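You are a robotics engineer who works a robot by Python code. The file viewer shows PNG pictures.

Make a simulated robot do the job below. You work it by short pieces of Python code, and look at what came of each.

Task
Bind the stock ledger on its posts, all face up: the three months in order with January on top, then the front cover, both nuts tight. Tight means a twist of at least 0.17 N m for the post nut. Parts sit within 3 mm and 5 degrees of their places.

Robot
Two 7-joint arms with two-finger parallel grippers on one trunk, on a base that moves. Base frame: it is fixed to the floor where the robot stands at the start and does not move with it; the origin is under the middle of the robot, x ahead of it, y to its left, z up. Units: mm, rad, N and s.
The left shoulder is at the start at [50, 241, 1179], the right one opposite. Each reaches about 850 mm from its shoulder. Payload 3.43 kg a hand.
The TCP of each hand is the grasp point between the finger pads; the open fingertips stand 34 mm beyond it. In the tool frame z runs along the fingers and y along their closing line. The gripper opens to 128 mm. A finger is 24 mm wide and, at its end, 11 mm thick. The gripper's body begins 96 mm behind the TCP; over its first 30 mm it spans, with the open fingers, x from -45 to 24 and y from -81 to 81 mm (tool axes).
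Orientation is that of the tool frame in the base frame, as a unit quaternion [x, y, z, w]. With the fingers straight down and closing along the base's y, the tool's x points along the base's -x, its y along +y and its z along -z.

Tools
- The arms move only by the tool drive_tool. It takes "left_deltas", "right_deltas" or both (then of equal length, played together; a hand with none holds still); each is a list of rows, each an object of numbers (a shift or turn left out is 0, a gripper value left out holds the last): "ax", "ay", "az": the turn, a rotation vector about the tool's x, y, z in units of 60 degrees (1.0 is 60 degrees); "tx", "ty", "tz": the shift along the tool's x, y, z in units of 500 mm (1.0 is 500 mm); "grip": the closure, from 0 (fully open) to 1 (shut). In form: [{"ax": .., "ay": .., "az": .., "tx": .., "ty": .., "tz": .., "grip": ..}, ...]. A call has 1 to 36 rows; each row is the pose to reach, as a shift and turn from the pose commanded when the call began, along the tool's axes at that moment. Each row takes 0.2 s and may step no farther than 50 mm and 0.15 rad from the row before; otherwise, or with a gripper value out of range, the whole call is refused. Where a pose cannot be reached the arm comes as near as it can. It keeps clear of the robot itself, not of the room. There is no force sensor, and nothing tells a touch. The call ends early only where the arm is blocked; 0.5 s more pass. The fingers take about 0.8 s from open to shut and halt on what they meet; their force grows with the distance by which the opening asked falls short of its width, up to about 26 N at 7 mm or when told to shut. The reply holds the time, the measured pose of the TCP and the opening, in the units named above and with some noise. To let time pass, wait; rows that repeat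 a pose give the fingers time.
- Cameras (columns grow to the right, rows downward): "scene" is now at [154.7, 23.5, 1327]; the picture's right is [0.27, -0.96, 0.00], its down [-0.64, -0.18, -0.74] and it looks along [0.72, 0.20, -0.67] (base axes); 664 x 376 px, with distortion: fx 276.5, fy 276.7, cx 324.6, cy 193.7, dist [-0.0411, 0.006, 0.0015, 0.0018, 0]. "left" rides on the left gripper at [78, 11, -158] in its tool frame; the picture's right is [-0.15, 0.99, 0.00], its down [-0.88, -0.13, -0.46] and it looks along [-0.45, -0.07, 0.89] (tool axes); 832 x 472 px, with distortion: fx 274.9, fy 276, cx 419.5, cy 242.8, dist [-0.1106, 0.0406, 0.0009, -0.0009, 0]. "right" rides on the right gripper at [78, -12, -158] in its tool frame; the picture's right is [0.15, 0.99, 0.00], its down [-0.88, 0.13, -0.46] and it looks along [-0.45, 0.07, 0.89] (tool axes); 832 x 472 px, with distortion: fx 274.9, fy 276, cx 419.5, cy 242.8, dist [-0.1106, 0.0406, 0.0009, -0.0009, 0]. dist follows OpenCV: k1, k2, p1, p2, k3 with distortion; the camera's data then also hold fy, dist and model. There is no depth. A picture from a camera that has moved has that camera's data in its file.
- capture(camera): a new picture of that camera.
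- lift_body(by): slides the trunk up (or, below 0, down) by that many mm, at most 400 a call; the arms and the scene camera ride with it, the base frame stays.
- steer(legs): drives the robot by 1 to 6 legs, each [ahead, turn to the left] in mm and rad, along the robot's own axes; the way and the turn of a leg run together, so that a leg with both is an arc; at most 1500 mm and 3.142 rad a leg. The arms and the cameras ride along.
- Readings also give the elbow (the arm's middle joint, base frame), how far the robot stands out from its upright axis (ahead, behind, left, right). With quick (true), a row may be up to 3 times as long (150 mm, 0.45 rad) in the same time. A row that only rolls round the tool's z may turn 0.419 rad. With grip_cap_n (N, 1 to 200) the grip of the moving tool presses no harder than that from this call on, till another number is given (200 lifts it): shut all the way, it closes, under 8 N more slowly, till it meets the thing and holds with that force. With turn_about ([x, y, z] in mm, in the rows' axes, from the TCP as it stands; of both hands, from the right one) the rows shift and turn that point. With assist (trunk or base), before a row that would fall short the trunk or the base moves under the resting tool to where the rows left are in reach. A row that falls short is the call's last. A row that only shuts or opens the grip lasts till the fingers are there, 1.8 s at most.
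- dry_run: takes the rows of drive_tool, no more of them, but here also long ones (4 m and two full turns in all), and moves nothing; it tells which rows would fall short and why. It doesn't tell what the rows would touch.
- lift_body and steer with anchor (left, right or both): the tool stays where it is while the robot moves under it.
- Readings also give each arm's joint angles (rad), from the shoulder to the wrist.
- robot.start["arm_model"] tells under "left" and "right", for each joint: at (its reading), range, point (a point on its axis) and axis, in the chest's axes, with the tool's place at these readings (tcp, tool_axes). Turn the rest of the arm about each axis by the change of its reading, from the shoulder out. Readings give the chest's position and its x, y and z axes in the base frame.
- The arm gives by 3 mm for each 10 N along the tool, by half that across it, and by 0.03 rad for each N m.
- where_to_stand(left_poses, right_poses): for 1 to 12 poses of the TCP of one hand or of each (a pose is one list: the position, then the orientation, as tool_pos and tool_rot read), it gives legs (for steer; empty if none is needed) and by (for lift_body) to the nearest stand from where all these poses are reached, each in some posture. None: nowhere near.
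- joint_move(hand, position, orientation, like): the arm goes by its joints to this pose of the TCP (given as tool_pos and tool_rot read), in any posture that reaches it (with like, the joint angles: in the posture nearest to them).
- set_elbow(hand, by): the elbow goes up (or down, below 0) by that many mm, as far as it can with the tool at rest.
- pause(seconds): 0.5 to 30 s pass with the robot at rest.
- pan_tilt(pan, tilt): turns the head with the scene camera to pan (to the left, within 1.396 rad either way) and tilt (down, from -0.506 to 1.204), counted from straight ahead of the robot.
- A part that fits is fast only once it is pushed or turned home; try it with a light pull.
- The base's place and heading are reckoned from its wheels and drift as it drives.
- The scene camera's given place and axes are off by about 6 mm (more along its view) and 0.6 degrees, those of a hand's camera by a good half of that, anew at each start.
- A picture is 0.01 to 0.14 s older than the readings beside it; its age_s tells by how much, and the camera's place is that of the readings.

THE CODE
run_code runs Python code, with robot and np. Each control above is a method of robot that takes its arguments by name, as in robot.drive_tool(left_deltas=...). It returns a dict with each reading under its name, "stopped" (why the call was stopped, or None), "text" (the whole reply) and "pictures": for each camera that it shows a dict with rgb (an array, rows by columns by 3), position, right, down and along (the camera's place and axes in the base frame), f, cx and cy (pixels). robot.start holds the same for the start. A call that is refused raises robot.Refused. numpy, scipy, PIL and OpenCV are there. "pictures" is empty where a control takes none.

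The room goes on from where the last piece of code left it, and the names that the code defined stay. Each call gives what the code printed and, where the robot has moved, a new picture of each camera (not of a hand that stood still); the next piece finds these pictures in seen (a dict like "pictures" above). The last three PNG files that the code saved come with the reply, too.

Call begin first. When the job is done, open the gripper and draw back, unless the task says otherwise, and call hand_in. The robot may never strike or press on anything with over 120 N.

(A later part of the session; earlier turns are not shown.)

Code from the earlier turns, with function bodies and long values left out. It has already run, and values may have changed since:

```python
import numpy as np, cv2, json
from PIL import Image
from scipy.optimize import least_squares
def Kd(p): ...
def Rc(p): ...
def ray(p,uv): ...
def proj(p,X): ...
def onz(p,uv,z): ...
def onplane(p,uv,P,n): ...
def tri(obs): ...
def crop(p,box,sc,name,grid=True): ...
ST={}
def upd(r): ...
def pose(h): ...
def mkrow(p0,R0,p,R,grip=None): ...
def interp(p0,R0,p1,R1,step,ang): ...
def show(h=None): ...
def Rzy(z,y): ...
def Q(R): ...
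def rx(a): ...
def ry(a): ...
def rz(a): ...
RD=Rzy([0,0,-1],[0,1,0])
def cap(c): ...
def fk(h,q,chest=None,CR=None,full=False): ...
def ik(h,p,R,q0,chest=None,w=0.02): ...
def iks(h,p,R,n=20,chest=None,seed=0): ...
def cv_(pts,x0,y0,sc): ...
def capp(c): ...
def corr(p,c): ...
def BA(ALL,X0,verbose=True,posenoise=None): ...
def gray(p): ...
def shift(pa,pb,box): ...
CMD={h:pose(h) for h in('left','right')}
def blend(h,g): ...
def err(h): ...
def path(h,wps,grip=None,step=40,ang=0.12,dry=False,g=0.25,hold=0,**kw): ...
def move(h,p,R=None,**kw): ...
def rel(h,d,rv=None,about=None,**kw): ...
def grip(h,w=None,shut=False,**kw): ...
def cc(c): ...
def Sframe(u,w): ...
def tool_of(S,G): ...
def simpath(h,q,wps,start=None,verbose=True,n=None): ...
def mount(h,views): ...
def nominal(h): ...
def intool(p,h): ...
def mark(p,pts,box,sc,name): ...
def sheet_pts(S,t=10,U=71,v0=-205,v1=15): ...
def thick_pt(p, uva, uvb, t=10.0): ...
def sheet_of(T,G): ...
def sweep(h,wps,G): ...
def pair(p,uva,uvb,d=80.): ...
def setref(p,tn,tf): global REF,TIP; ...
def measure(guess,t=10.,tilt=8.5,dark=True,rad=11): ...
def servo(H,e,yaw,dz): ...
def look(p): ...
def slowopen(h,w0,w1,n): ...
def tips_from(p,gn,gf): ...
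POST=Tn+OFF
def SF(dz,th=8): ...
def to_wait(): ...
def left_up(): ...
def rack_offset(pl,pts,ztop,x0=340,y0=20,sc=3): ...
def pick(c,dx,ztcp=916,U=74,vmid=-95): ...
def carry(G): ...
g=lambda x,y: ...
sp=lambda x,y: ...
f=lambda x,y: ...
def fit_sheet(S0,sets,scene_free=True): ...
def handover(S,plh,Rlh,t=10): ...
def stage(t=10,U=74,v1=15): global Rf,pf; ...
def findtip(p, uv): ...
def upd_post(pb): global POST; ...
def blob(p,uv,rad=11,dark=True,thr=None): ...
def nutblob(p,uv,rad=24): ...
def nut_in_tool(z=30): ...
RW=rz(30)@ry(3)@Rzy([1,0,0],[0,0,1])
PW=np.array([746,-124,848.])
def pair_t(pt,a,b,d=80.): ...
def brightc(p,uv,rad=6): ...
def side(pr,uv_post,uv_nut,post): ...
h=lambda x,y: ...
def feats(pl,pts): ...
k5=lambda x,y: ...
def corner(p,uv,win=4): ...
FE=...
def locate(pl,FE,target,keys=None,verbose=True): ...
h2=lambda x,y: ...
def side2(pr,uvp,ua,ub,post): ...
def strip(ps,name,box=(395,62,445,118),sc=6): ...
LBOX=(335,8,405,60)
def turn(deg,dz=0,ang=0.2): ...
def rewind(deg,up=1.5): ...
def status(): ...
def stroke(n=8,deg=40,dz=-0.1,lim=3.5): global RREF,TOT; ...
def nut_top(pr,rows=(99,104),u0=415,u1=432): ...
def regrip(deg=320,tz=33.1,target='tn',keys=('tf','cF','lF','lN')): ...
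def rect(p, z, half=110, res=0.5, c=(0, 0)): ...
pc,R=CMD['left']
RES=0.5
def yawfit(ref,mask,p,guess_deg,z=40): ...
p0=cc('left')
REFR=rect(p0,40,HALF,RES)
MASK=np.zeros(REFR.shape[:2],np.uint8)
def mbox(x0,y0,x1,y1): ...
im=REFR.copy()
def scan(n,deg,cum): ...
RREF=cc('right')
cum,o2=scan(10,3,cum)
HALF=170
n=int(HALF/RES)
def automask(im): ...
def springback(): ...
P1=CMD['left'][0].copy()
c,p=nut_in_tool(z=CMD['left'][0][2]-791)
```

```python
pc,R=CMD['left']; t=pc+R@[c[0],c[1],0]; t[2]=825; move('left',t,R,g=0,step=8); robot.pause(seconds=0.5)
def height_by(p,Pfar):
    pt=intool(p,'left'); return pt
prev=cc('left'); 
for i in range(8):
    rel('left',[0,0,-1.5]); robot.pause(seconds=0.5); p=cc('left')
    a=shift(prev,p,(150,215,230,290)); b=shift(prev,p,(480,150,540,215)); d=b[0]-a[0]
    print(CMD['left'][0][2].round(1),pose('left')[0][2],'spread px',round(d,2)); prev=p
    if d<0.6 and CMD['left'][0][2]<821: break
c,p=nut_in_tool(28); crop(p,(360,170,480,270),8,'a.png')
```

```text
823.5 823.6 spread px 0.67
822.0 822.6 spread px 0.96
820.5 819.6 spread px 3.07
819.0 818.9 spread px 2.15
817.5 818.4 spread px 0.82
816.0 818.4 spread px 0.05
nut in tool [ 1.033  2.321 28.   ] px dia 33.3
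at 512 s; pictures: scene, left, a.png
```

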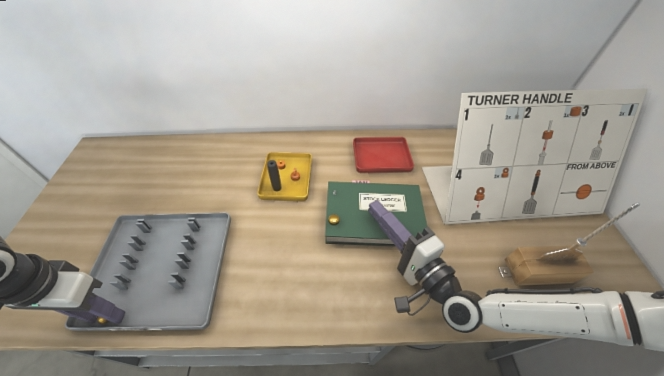

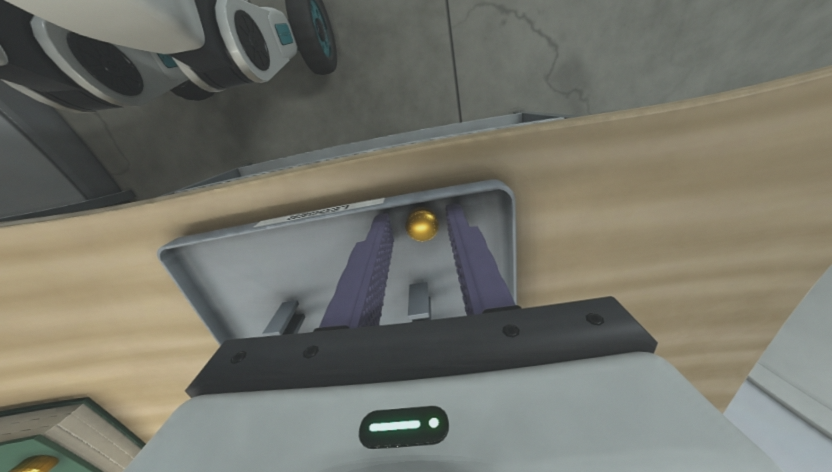

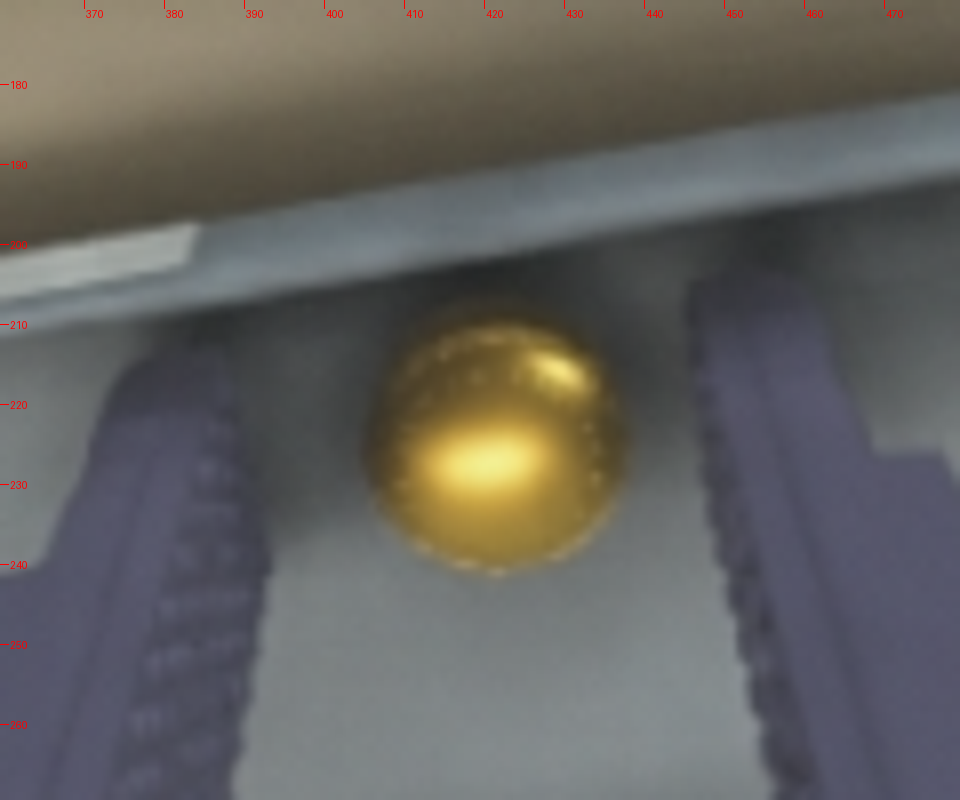

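```python
rel('left',[0,0,4.5]); robot.pause(seconds=0.5)
for i in range(2):
    c,p=nut_in_tool()
    if np.abs(c[:2]).max()<0.5: break
    pc,R=CMD['left']; move('left',pc+R@[c[0],c[1],0],R,g=0); robot.pause(seconds=0.5)
c,p=nut_in_tool()
grip('left',shut=True); robot.pause(seconds=0.7)
rel('left',[0,0,80],step=15); robot.pause(seconds=0.5); show('left'); p=cc('left'); crop(p,(360,170,480,270),8,'a.png')
RS=rz(92)@RD; P2=np.array([P1[0]+80,P1[1]-2.5,910])
wl=[([580,360,960],RD),([720,80,980],rz(60)@RD),(P2,RS)]
r=path('left',wl+[(P2-[0,0,56],RS)],dry=True)
print(ik('left',P2-[0,0,56],RS,[1.4,0.06,-1.68,1.2,1.48,-1.4,2.8])[:3])
```

```text
nut in tool [ 0.347  2.245 30.   ] px dia 32.9
nut in tool [-0.155 -0.759 30.   ] px dia 33.1
nut in tool [ 1.244  0.329 30.   ] px dia 33.1
left grip width 23.8 None
left [542.  435.4 901.7] z [ 0.  0. -1.] y [-0.002  1.     0.   ] w 23.8 q [1.152, 1.74, -1.51, 2.192, 1.417, -1.246, 0.485] el [285.1, 551.0, 1239.7]
clock 518.7 stopped None chest [258.5, -0.0, 1222.0] base [260.5, -3.6, -0.002]
every row is in reach
(array([ 1.351, -0.181, -1.664,  0.557,  1.5  , -1.359,  2.365]), np.float64(0.06150031866692007), 0.00035616397660726695)
at 519 s; pictures: scene, left, a.png
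```

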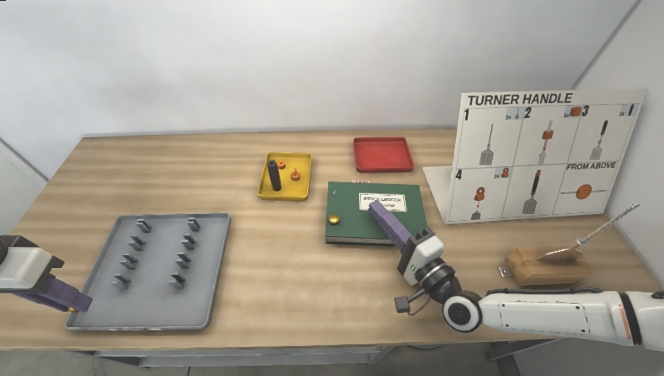

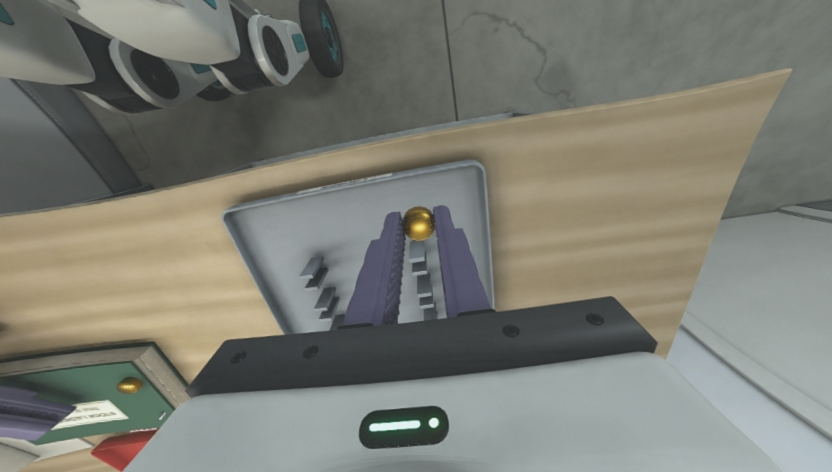

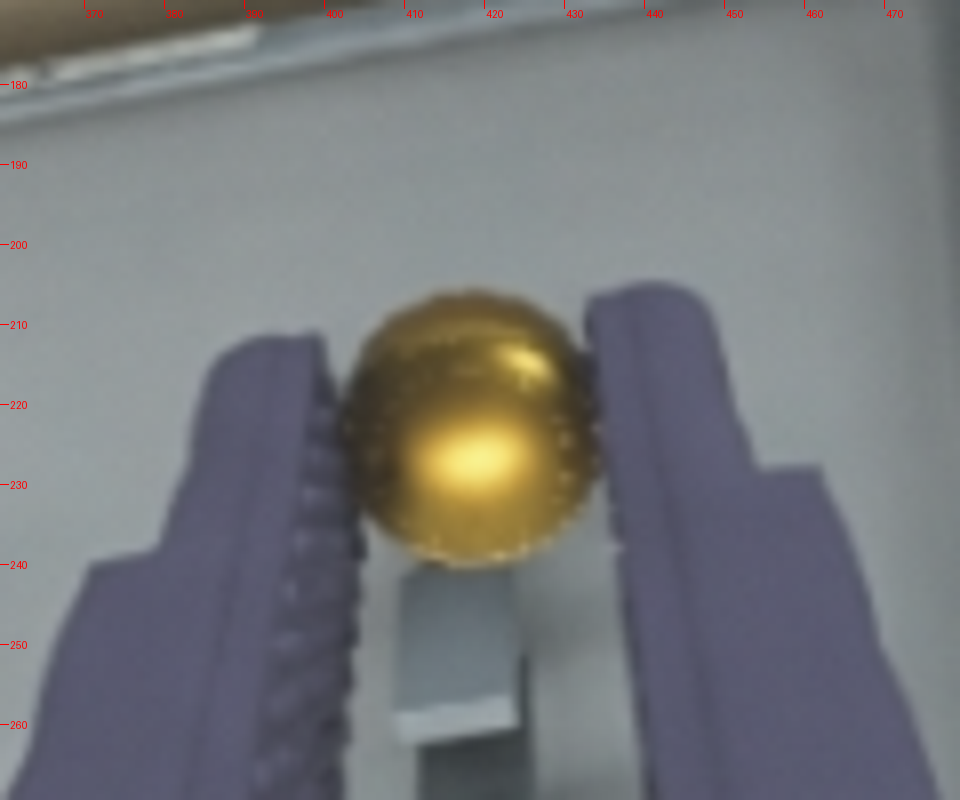

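```python
rel('right',[0,0,40],step=20)
r=upd(robot.lift_body(by=-45,anchor='both')); print(r['stopped']); show(); print(err('left'),err('right'))
for hh in('left','right'): blend(hh,0.6)
move('right',PW+[0,0,8],RW,step=15); move('right',PW+[0,0,2],RW,step=4); print(err('right'))
r=path('left',wl,dry=True)
if 'every row' in r['text']: r=path('left',wl); show('left')
robot.pause(seconds=0.5); pl=cc('left'); pr=cc('right')
crop(pl,(340,110,580,280),5,'a.png'); crop(pr,(385,60,505,180),7,'b.png')
```

```text
None
left [542.9 436.5 900.2] z [ 0.  0. -1.] y [-0.002  1.     0.   ] w 23.8 q [1.33, 1.775, -1.524, 2.224, 1.494, -1.391, 0.461] el [268.6, 549.6, 1193.4]
right [ 747.  -124.   887.7] z [ 0.867  0.496 -0.051] y [0.045 0.024 0.999] w 5.4 q [0.899, 0.956, -1.817, 1.986, 1.965, 0.852, 0.639] el [454.8, -481.5, 1056.9]
clock 521.4 stopped None chest [259.2, 0.4, 1181.8] base [260.5, -3.6, -0.002]
(array([ 0.691, -0.253, -0.299]), array([ 0.001, -0.   ,  0.001])) (array([0.725, 0.15 , 0.05 ]), array([ 0.001,  0.   , -0.003]))
(array([ 0.45, -1.2 ,  0.45]), array([ 0.001, -0.002, -0.   ]))
every row is in reach
OFF (array([-0.494, -4.544, -3.   ]), array([ 0.003,  0.   , -0.001])) clock: 526.9
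left_tool_pos: [828.7, -27.1, 907.0]
left_tool_rot: [0.719, -0.695, -0.001, -0.001]
left_grip_width: 23.8
left_joint angles: [1.459, -0.122, -1.459, 0.714, 1.403, -1.573, 2.438]
left_elbow: [612.0, 181.5, 1147.9]
right_tool_pos: [746.4, -125.4, 850.8]
right_tool_rot: [0.361, 0.629, 0.59
left [828.7 -27.1 907. ] z [-0.     0.003 -1.   ] y [-0.999 -0.034 -0.   ] w 23.8 q [1.459, -0.122, -1.459, 0.714, 1.403, -1.573, 2.438] el [612.0, 181.5, 1147.9]
clock 526.9 stopped None chest [259.5, 0.2, 1178.5] base [260.5, -3.6, -0.002]
at 527 s; pictures: scene, right, left, a.png, b.png
```

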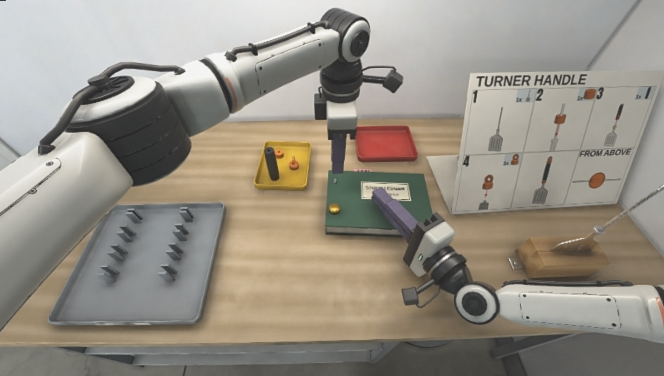

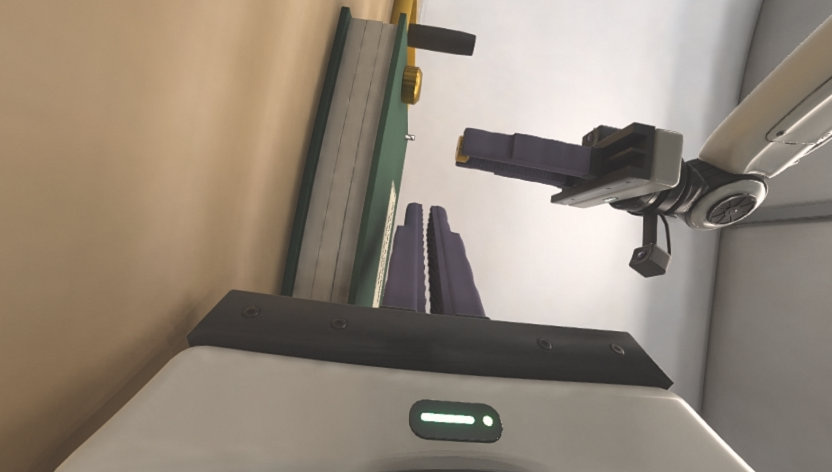

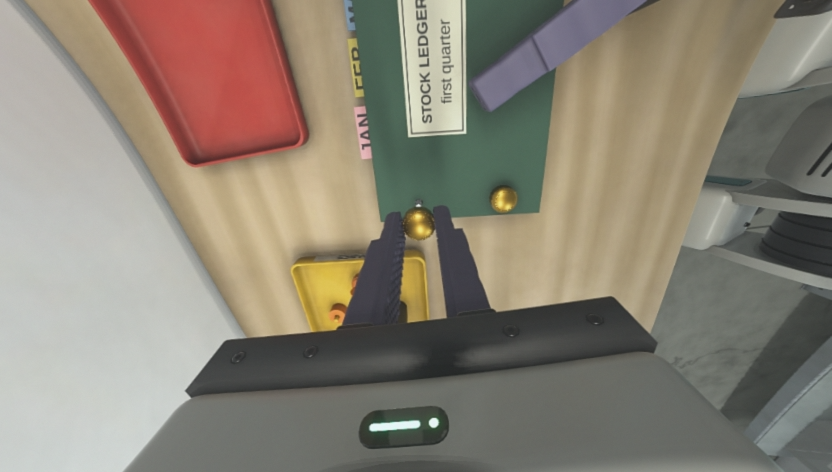

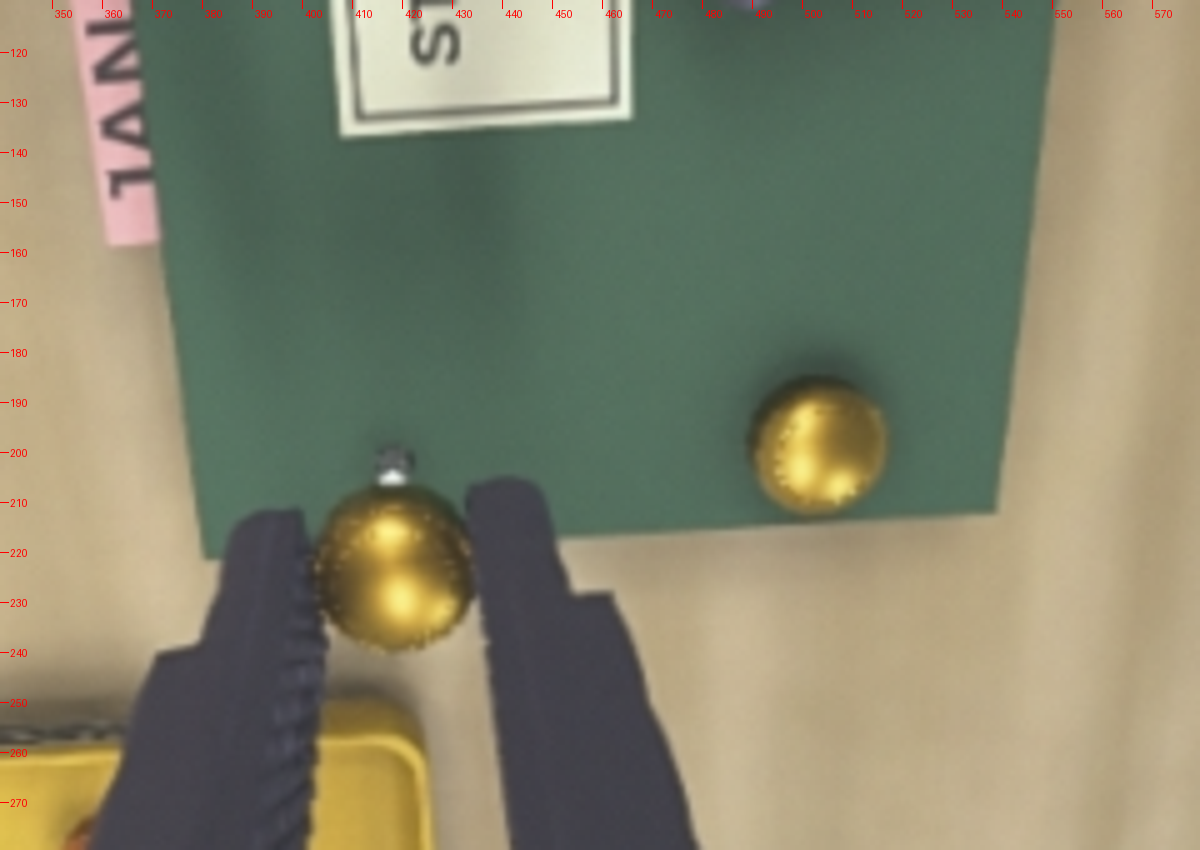

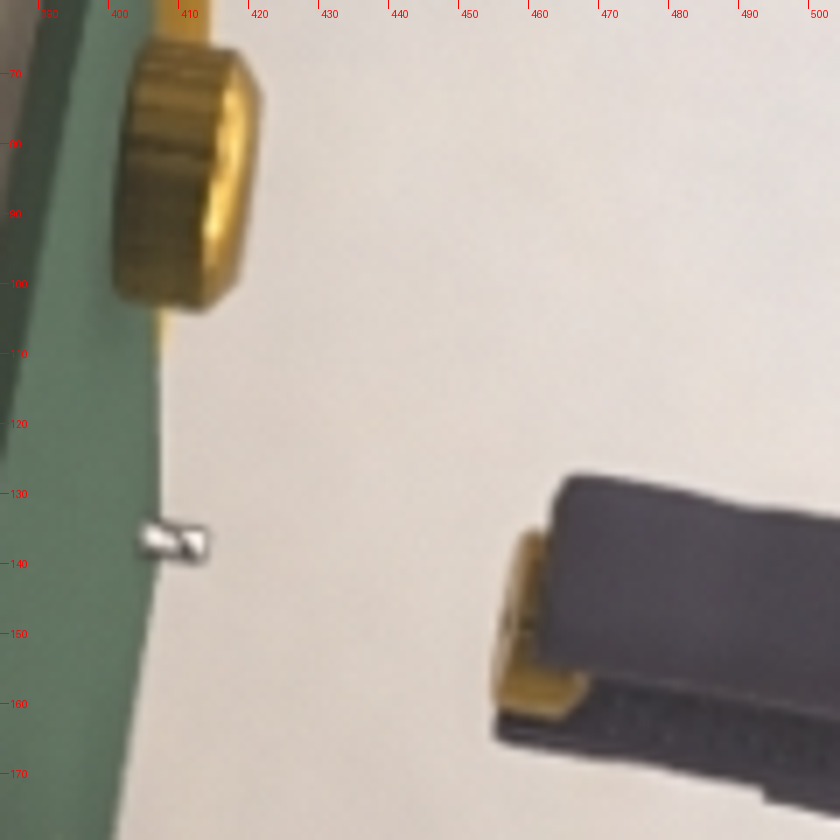

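```python
k6=lambda x,y:(340+x/5-.5,110+y/5-.5)
def locate2(pl,FE,target,keys,guess=None,verbose=True):
    obs={}
    if guess is None:
        # coarse: shift of the label's near end against the last located picture
        uvs={k:proj(pl,FE[k])[0] for k in keys}; l0=uvs['lF']; g=gray(pl)
        best=None
        for du in range(-7,8):
            for dv in range(-7,8):
                s_=0
                for k,sx in(('lF',1),('lN',-1)):
                    u,v=np.round(uvs[k]+[du,dv]).astype(int)
                    s_+=g[v-2,u+sx]+g[v-1,u+2*sx]+g[v-1,u+sx]-g[v+1:v+3,u-2:u+3].mean()*1.5-g[v-3:v+1,u-2*sx].mean()*1.5
                if best is None or s_>best[0]: best=(s_,du,dv)
        guess={k:uvs[k]+best[1:] for k in keys}
    for k in keys: obs[k]=corner(pl,corner(pl,guess[k],4 if k[0]=='c' else 3),3)
    c=FE[target]
    tf_=lambda x,P:c+x[:3]+(P-c)@rz(x[3]).T
    fn=lambda x:(proj(pl,tf_(x,np.array([FE[k] for k in keys])))-np.array([obs[k] for k in keys])).ravel()
    r=least_squares(fn,np.zeros(4),loss='soft_l1',f_scale=0.3); W=c+r.x[:3]
    pt=intool(pl,'left'); T=pt['position']+Rc(pt)@(Rc(pl).T@(W-pl['position']))
    res=np.abs(fn(r.x)).max()
    if verbose: print('res',res.round(2),'post in tool',T,'yaw',round(r.x[3],2))
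    return T,res,{k:tf_(r.x,FE[k]) for k in FE}
K4=['cF','cN','lF','lN']
T,res,FE2=locate2(pl,FE,'tf',K4,guess=dict(cF=k6(205,559),cN=k6(997,513),lF=k6(341,137),lN=k6(632,119)))
print('tip px pred',proj(pl,FE2['tf']),'seen',k6(392,481))
locate2(pl,FE2,'tf',K4)
h7=lambda x,y:np.array((385+x/7-.5,60+y/7-.5))
side(pr,h7(208,545),h7(510,620),POST[1].copy())
```

```text
res 3.06 post in tool [-3.73  -1.212 82.74 ] yaw -0.25
tip px pred [[418.135 206.287]] seen (417.9, 205.7)
res 3.06 post in tool [-3.73  -1.212 82.739] yaw 0.0
side: post-nut lateral 3.67 along [-0.406  0.914  0.   ] gap 43.4 post [828.25 -22.86 827.52]
at 527 s; pictures: none, as the robot has not moved
```

```python
gs=dict(cF=k6(205,559),cN=k6(997,513),lF=k6(341,137),lN=k6(632,119))
for k in K4: print(k,np.array(gs[k]).round(1),corner(pl,gs[k],4 if k[0]=='c' else 3).round(1),corner(pl,corner(pl,gs[k],4 if k[0]=='c' else 3),3).round(1),proj(pl,FE2[k])[0].round(1))
```

```text
cF [380.5 221.3] [383.5 222.7] [383.7 222.5] [380.7 221.8]
cN [538.9 212.1] [538.6 212.2] [538.7 212.2] [538.9 212. ]
lF [407.7 136.9] [407.9 136.6] [407.9 136.6] [407.9 137.1]
lN [465.9 133.3] [465.5 133. ] [465.5 133. ] [465.6 133.1]
at 527 s; pictures: none, as the robot has not moved
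```

```python
K3=['cN','lF','lN']
T,res,FE2=locate2(pl,FE,'tf',K3,guess=gs)
rel('left',[1.2,4,-37],[0,0,np.radians(15)],step=8); robot.pause(seconds=0.5); show('left'); print(err('left'))
pl=cc('left'); pr=cc('right'); T,res,_=locate2(pl,FE2,'tf',K3)
crop(pr,(395,112,445,162),14,'b.png')
```

```text
res 0.05 post in tool [-3.339 -1.469 82.571] yaw -0.5
left [830.  -20.  871.8] z [ 0.004  0.002 -1.   ] y [-0.956 -0.292 -0.004] w 23.8 q [1.41, -0.11, -1.508, 0.712, 1.403, -1.501, 2.693] el [612.6, 185.5, 1132.3]
clock 528.7 stopped None chest [259.5, 0.3, 1178.0] base [260.5, -3.6, -0.002]
(array([-0.27 , -0.308, -0.45 ]), array([ 0.001, -0.004,  0.   ]))
res 0.3 post in tool [ 2.024  0.946 45.98 ] yaw 0.05
at 529 s; pictures: scene, left, b.png
```

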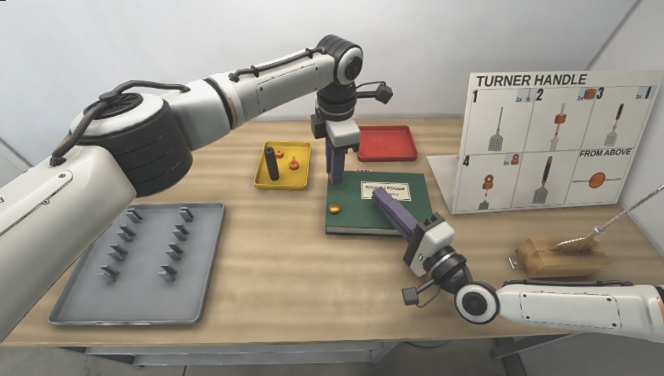

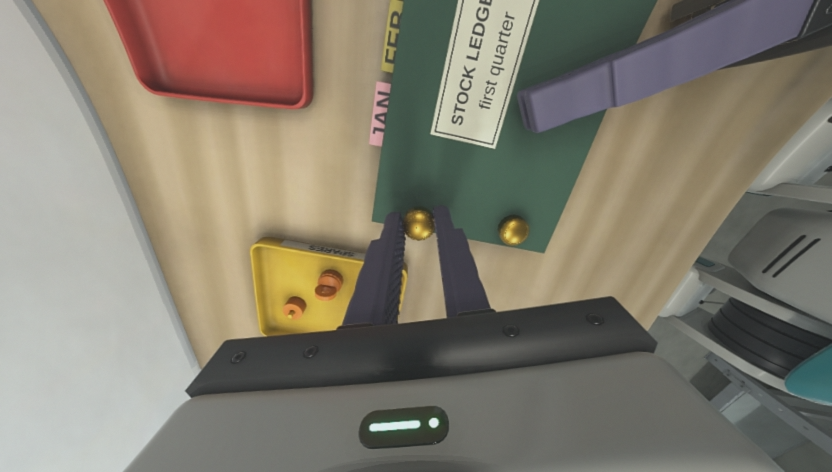

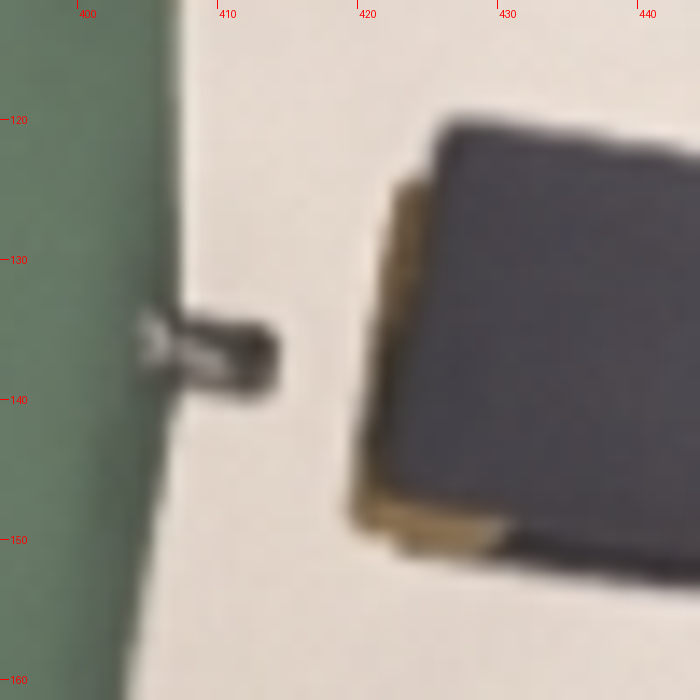

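```python
h8=lambda x,y:np.array((395+x/14-.5,112+y/14-.5))
side2(pr,h8(277,365),h8(398,178),h8(347,530),POST[1].copy())
rel('left',[-0.4,-1.4,-4]); robot.pause(seconds=0.5)
pl=cc('left'); pr=cc('right'); T,res,_=locate2(pl,FE2,'tf',K3)
crop(pr,(395,112,445,162),14,'b.png')
```

```text
side: post-nut lateral -1.56 along [-0.406  0.914  0.   ] gap 6.4 post [828.376 -23.145 827.625]
res 0.23 post in tool [ 0.333 -0.579 43.291] yaw -0.01
at 530 s; pictures: scene, left, b.png
```

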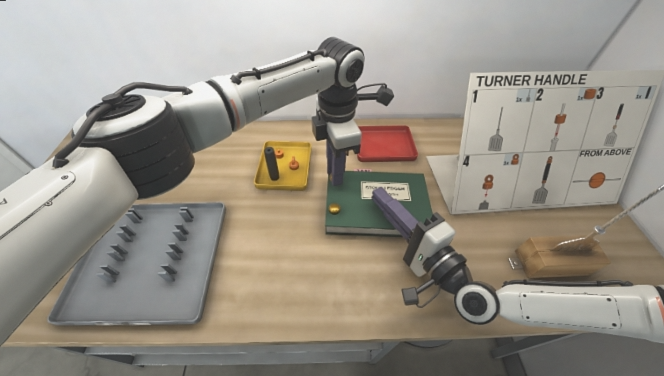

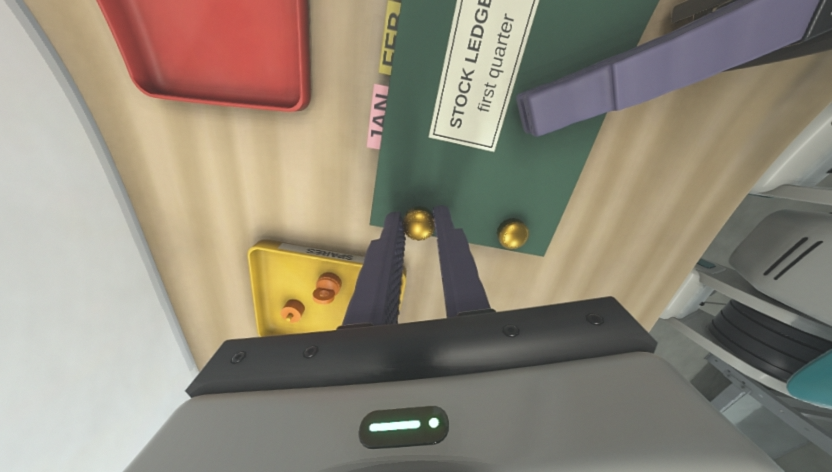

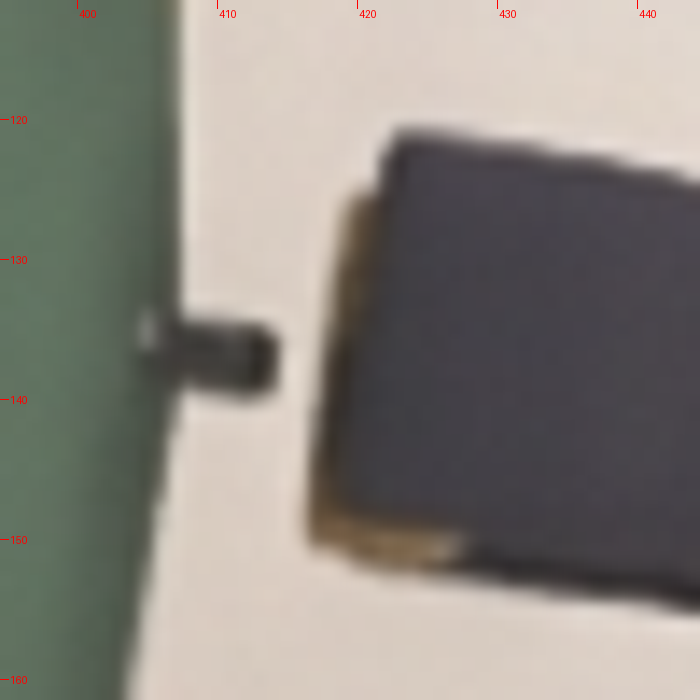

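```python
side2(pr,h8(277,365),h8(347,192),h8(303,545),POST[1].copy())
rel('left',[0.4,0,-1.5]); robot.pause(seconds=0.5)
SB=(393,112,443,168)
pl=cc('left'); PS=[cc('right')]; T,res,_=locate2(pl,FE2,'tf',K3); z0=T[2]
for i in range(7):
    rel('left',[0,0,-1.5]); robot.pause(seconds=0.5); pl=cc('left'); PS.append(cc('right')); T,res,_=locate2(pl,FE2,'tf',K3)
    lag=T[2]-(z0-1.5*(i+1)); print(CMD['left'][0][2].round(1),'lag',round(lag,1))
    if lag>1.8: break
strip(PS,'a.png',box=SB)
```

```text
side: post-nut lateral -0.11 along [-0.406  0.914  0.   ] gap 3.3 post [828.374 -23.14  827.609]
res 0.21 post in tool [ 0.916  0.706 41.059] yaw 0.07
res 0.1 post in tool [ 0.978  0.629 39.992] yaw -0.12
865.2 lag 0.4
res 0.23 post in tool [ 0.608  0.176 39.402] yaw -0.16
863.8 lag 1.3
res 0.14 post in tool [ 0.642 -0.378 38.168] yaw -0.02
862.2 lag 1.6
res 0.18 post in tool [ 0.508 -0.213 36.86 ] yaw -0.03
860.8 lag 1.8
at 535 s; pictures: scene, left, a.png
```

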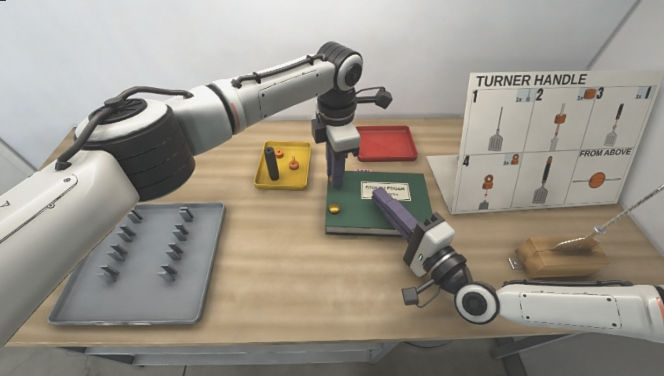

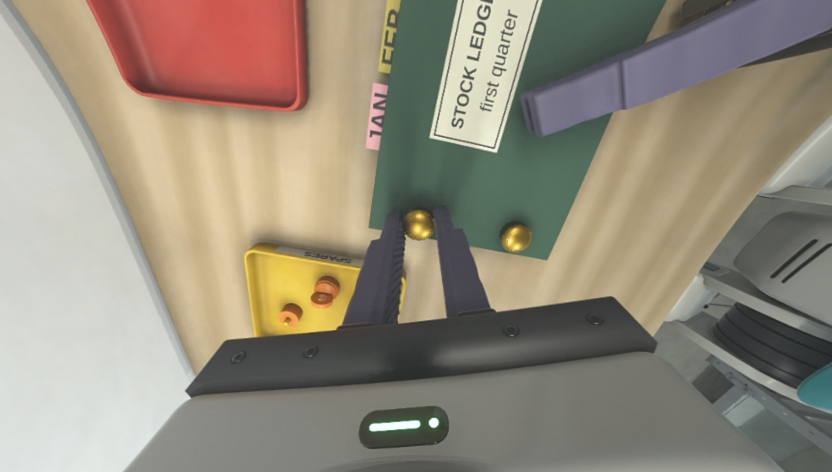

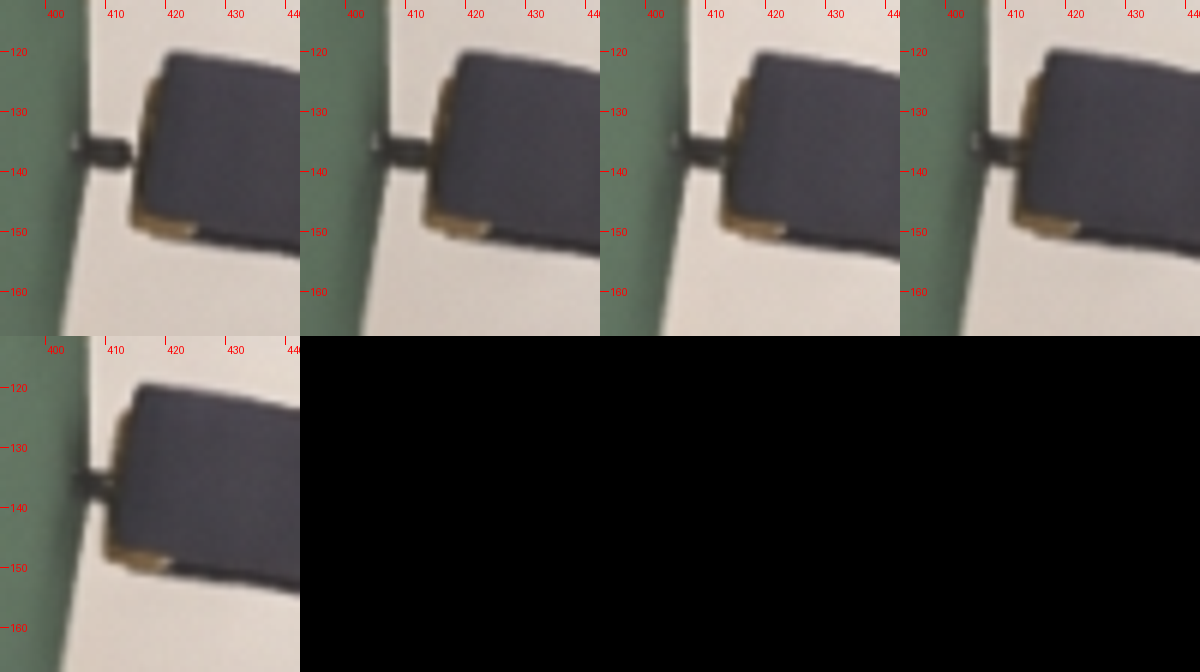

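```python
PS=[]; last=T[2]
for i in range(4):
    rel('left',[0,0,-1.3]); robot.pause(seconds=0.5); pl=cc('left'); PS.append(cc('right')); T,res,_=locate2(pl,FE2,'tf',K3)
    print(CMD['left'][0][2].round(1),'step',round(last-T[2],1))
    if last-T[2]<0.35 and T[2]<35.3: break
    last=T[2]
strip(PS,'a.png',box=SB)
```

```text
res 0.09 post in tool [ 0.488 -0.279 35.59 ] yaw 0.03
859.4 step 1.3
res 0.18 post in tool [ 0.033 -0.459 34.323] yaw 0.16
858.2 step 1.3
res 0.15 post in tool [ 0.02  -0.463 34.259] yaw 0.18
856.9 step 0.1
at 538 s; pictures: scene, a.png
```

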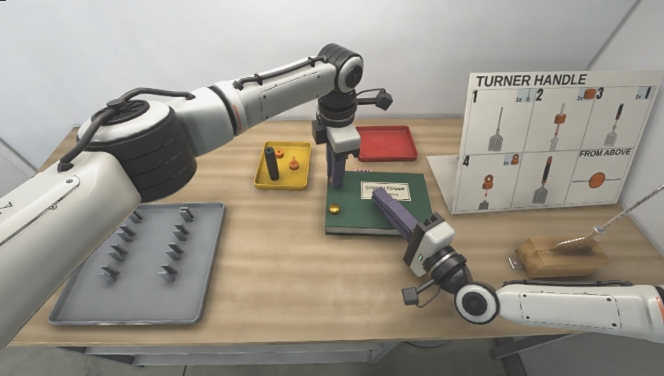

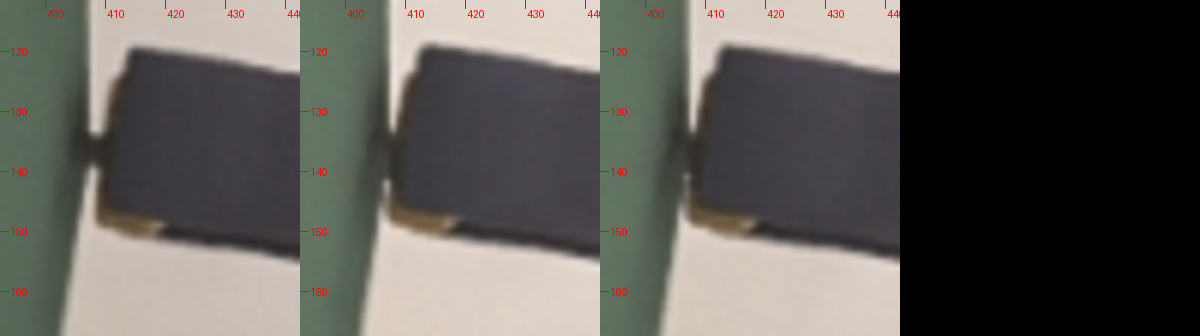

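```python
TOT=0; LBOX=(332,4,402,56)
def stroke(n=8,deg=40,dz=-0.11,lim=4):
    global TOT,RREF
    RREF=cc('right'); PS=[]; W=[]
    for i in range(n):
        turn(deg,dz); TOT+=deg; pr,pl,s1=status(); PS.append(pr); W.append(ST['left_grip_width'])
        if ST['stopped'] or np.abs(s1).max()>lim: print('ledger moved or stopped'); break
    strip(PS if len(PS)<=8 else PS[1::2],'a.png',box=SB); return PS,W
PS,W=stroke(); show('left')
```

```text
tot 40 j7 1.977 w 23.4 z cmd 856.7 err [-0.5  0.3  2.8] [-0.002  0.002 -0.001] ledger px [ 0.11 -0.5 ]
tot 80 j7 1.285 w 23.3 z cmd 856.6 err [-0.2 -0.   2.6] [-0.001 -0.004 -0.005] ledger px [ 0.05 -0.38]
tot 120 j7 0.585 w 22.8 z cmd 856.5 err [-0.2 -1.9  0.6] [-0.004  0.003  0.001] ledger px [-0.1  -0.52]
tot 160 j7 -0.103 w 22.8 z cmd 856.4 err [-0.6 -2.1  0.6] [-0.005 -0.001 -0.001] ledger px [-0.05 -0.92]
tot 200 j7 -0.806 w 22.8 z cmd 856.3 err [-2.2 -1.3  0.7] [-0.002  0.    -0.004] ledger px [ 0.05 -1.01]
tot 240 j7 -1.506 w 22.8 z cmd 856.2 err [-2.6 -1.1  0.7] [-0.003 -0.002  0.003] ledger px [ 0.02 -1.1 ]
tot 280 j7 -2.199 w 22.8 z cmd 856.1 err [-1.2 -0.4  0.1] [-0.002 -0.001 -0.004] ledger px [-0.06 -1.14]
tot 320 j7 -2.896 w 22.8 z cmd 856.0 err [-1.2 -0.1  0.1] [-0.006  0.001  0.   ] ledger px [-0.02 -1.39]
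left [829.1 -21.2 856.1] z [-0.002 -0.006 -1.   ] y [-0.545 -0.839  0.006] w 22.8 q [1.422, -0.117, -1.59, 0.696, 1.48, -1.456, -2.896] el [612.5, 183.8, 1128.2]
clock 552.4 stopped None chest [258.8, -0.2, 1174.7] base [260.5, -3.6, -0.002]
at 553 s; pictures: scene, left, a.png
```

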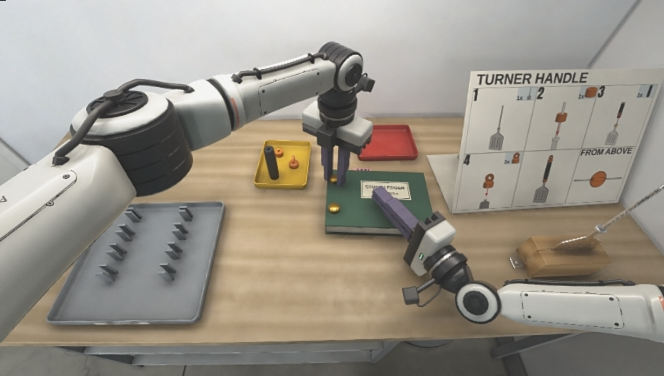

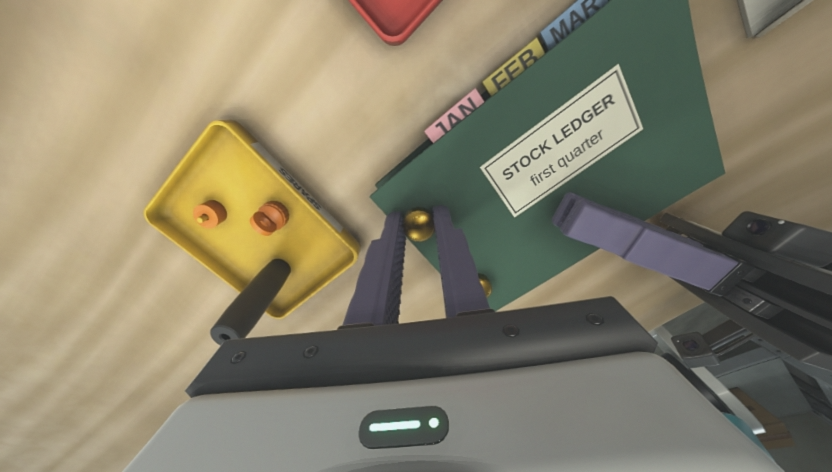

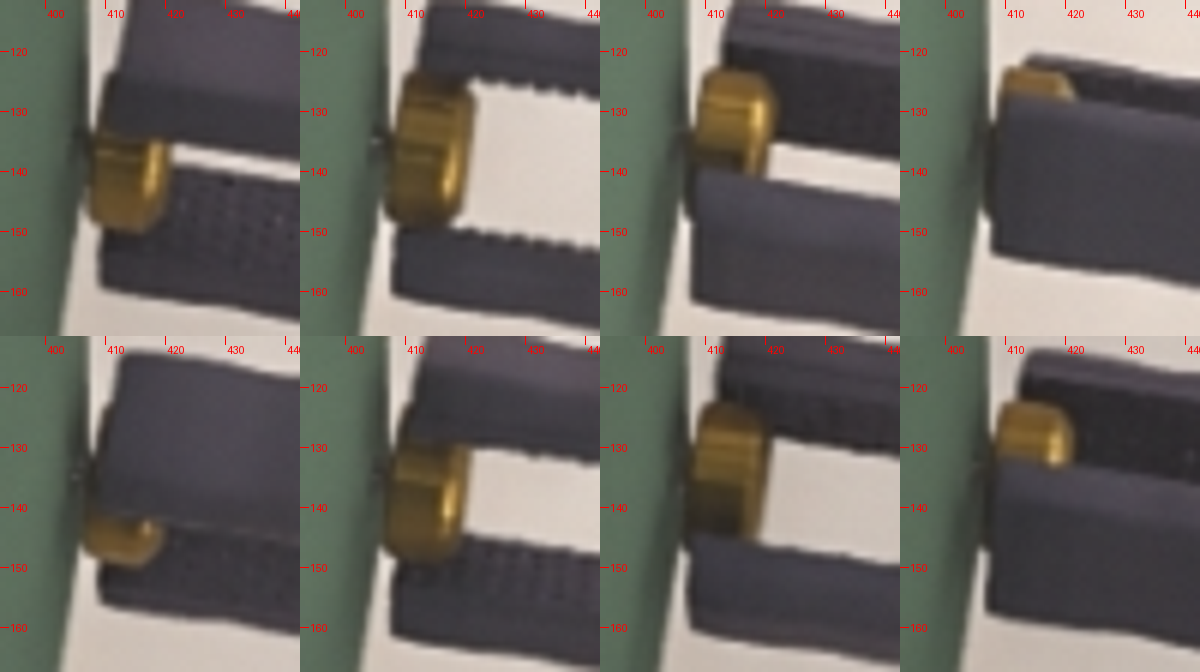

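```python
NH2=[]
def regrip2(tz,up=0.0,deg=320):
    rewind(deg,up=up); pr=cc('right'); pl=cc('left'); NH2.append(pr)
    for it in range(2):
        T,res,_=locate2(pl,FE2,'tf',K3)
        if res>0.8: print('fit poor, no correction'); break
        d=np.array([T[0]+0.5,T[1]+0.1,np.clip(T[2]-tz,-1.5,1.5)])
        if np.abs(d).max()<0.7: break
        pc,R=CMD['left']; move('left',pc+R@(d*0.8),R,g=0); robot.pause(seconds=0.5); pl=cc('left')
    grip('left',shut=True); robot.pause(seconds=0.5); return pr
for k,tz in enumerate((33.4,32.5)):
    pr=regrip2(tz,up=1.3 if k==0 else 0.0); PS,W=stroke(n=4,deg=80,dz=-0.22)
strip(NH2,'b.png',box=SB)
```

```text
left grip width 38.1 None
res 0.16 post in tool [ 0.147 -0.425 32.735] yaw 0.3
left grip width 23.1 None
tot 400 j7 1.285 w 23.1 z cmd 857.0 err [-0.7  0.2 -1.2] [ 0.002  0.001 -0.001] ledger px [-0.   -0.47]
tot 480 j7 -0.117 w 23.1 z cmd 856.8 err [-1.4 -0.7 -1.2] [-0.     0.003 -0.002] ledger px [ 0.19 -2.09]
tot 560 j7 -1.522 w 23.1 z cmd 856.6 err [-2.6  0.5 -0.7] [-0.005  0.008 -0.004] ledger px [ 0.09 -1.08]
tot 640 j7 -2.916 w 23.1 z cmd 856.4 err [-1.4  1.5 -0.2] [ 0.003  0.005 -0.004] ledger px [ 0.6  -0.09]
left grip width 37.8 None
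res 0.1 post in tool [-1.27  -2.684 32.203] yaw -0.07
res 0.09 post in tool [ 0.03  -0.488 31.88 ] yaw 0.01
left grip width 23.2 None
tot 720 j7 1.278 w 23.0 z cmd 856.4 err [ 0.4  0.7 -0. ] [0.002 0.001 0.001] ledger px [ 0.03 -0.09]
tot 800 j7 -0.112 w 22.9 z cmd 856.2 err [-1.5 -0.8 -1. ] [-0.004  0.    -0.001] ledger px [-0.04 -2.07]
tot 880 j7 -1.515 w 22.9 z cmd 856.0 err [-1.7  0.3 -0.6] [-0.002  0.005 -0.001] ledger px [ 1.   -3.11]
tot 960 j7 -2.922 w 22.9 z cmd 855.7 err [-1.  -0.1 -0.2] [ 0.001  0.003 -0.006] ledger px [0.88 0.3 ]
at 594 s; pictures: scene, a.png, b.png
```

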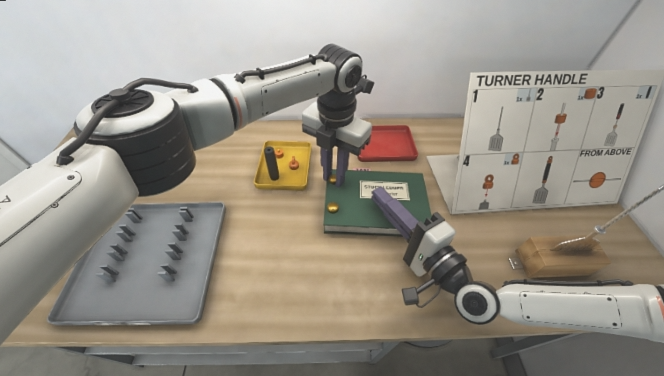

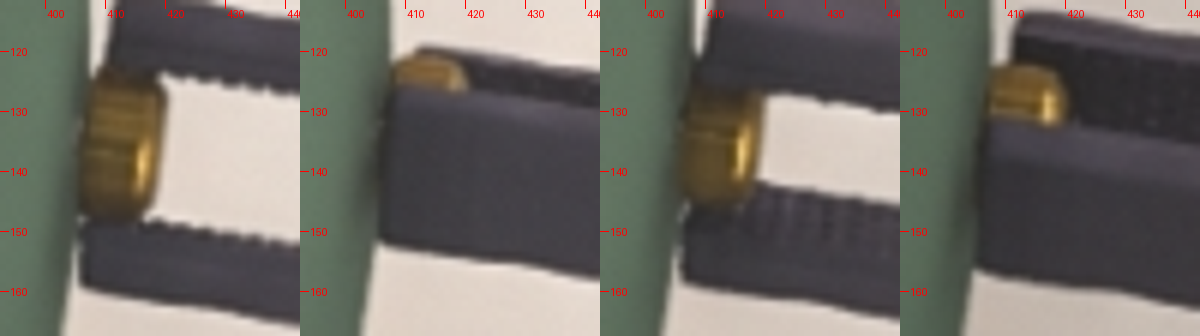

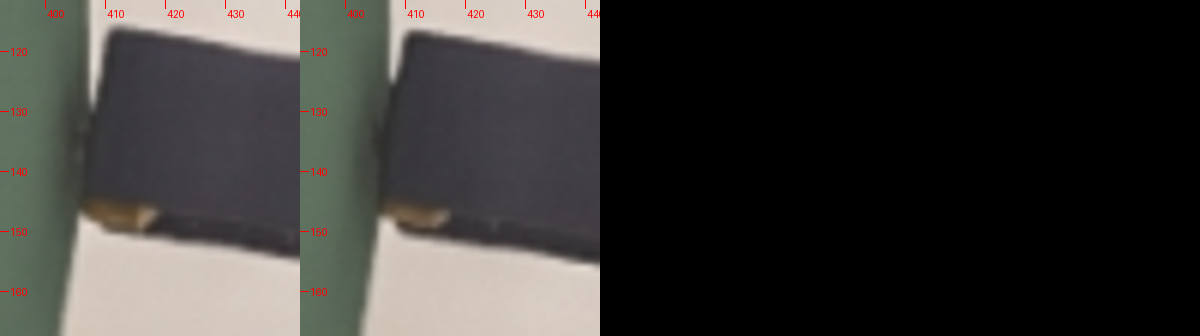

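```python
pr=regrip2(31.6); PS,W=stroke(n=8,deg=40,dz=-0.11,lim=6)
pr=regrip2(30.9); PS,W=stroke(n=10,deg=20,dz=-0.04,lim=6)
strip(NH2,'b.png',box=SB)
```

```text
left grip width 38.2 None
res 0.13 post in tool [ 0.508 -1.317 31.931] yaw -0.51
res 0.21 post in tool [-0.984  0.281 32.5  ] yaw -0.55
left grip width 23.2 None
tot 1000 j7 1.97 w 23.1 z cmd 854.7 err [-0.4  2.7  0.5] [ 0.003 -0.005 -0.003] ledger px [0.02 0.09]
tot 1040 j7 1.265 w 22.9 z cmd 854.5 err [0.9 1.2 0.3] [-0.002  0.    -0.   ] ledger px [-0.1   0.09]
tot 1080 j7 0.574 w 22.8 z cmd 854.4 err [0.1 0.4 1.4] [-0.005 -0.007 -0.003] ledger px [-0.07 -0.55]
tot 1120 j7 -0.126 w 22.8 z cmd 854.3 err [-0.9 -0.1  0.7] [-0.005 -0.001 -0.004] ledger px [-0.11 -1.13]
tot 1160 j7 -0.824 w 22.8 z cmd 854.2 err [-2.  -0.4  1.1] [-0.001  0.001 -0.001] ledger px [-0.31 -1.06]
tot 1200 j7 -1.527 w 22.8 z cmd 854.1 err [-1.1 -0.3  0.6] [-0.006  0.003 -0.006] ledger px [-0.34 -0.84]
tot 1240 j7 -2.22 w 22.8 z cmd 854.0 err [-2.5 -0.1  1.3] [-0.002  0.003  0.   ] ledger px [-0.32 -1.09]
tot 1280 j7 -2.915 w 22.8 z cmd 853.9 err [-2.4  0.4  1.2] [0.003 0.003 0.   ] ledger px [-0.18 -0.95]
left grip width 38.0 None
res 0.26 post in tool [-0.496 -0.947 28.513] yaw -0.41
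res 0.48 post in tool [-0.346 -0.034 30.26 ] yaw -0.28
left grip width 23.4 None
tot 1300 j7 2.307 w 23.4 z cmd 855.0 err [-2.5  1.4 -0.9] [-0.001  0.003 -0.001] ledger px [-0.14  0.6 ]
tot 1320 j7 1.963 w 23.4 z cmd 855.0 err [-2.3  1.3 -0.9] [ 0.001  0.001 -0.003] ledger px [0.06 0.1 ]
tot 1340 j7 1.614 w 23.4 z cmd 855.0 err [-1.7  0.  -0.1] [0.001 0.003 0.003] ledger px [0.44 1.05]
tot 1360 j7 1.262 w 23.8 z cmd 854.9 err [-1.5 -0.1 -0.1] [ 0.001  0.003 -0.003] ledger px [0.62 0.41]
tot 1380 j7 0.925 w 23.1 z cmd 854.9 err [-2.2 -0.1 -0.1] [ 0.002 -0.003  0.   ] ledger px [0.64 0.67]
tot 1400 j7 0.576 w 23.1 z cmd 854.8 err [-1.2  0.  -0.7] [0.004 0.002 0.001] ledger px [0.19 0.4 ]
tot 1420 j7 0.23 w 23.1 z cmd 854.8 err [-1.4 -0.2 -0.7] [ 0.004 -0.001  0.005] ledger px [0.34 0.35]
tot 1440 j7 -0.119 w 23.1 z cmd 854.8 err [-1.5 -0.4 -0.7] [ 0.004 -0.001  0.005] ledger px [0.76 0.41]
tot 1460 j7 -0.466 w 23.1 z cmd 854.7 err [-0.9  0.8  0.9] [0.001 0.    0.01 ] ledger px [ 2.49 -1.47]
tot 1480 j7 -0.819 w 23.1 z cmd 854.7 err [-1.2 -0.8  0.5] [ 0.004 -0.     0.002] ledger px [ 1.73 -1.37]
at 646 s; pictures: scene, left, a.png, b.png
```

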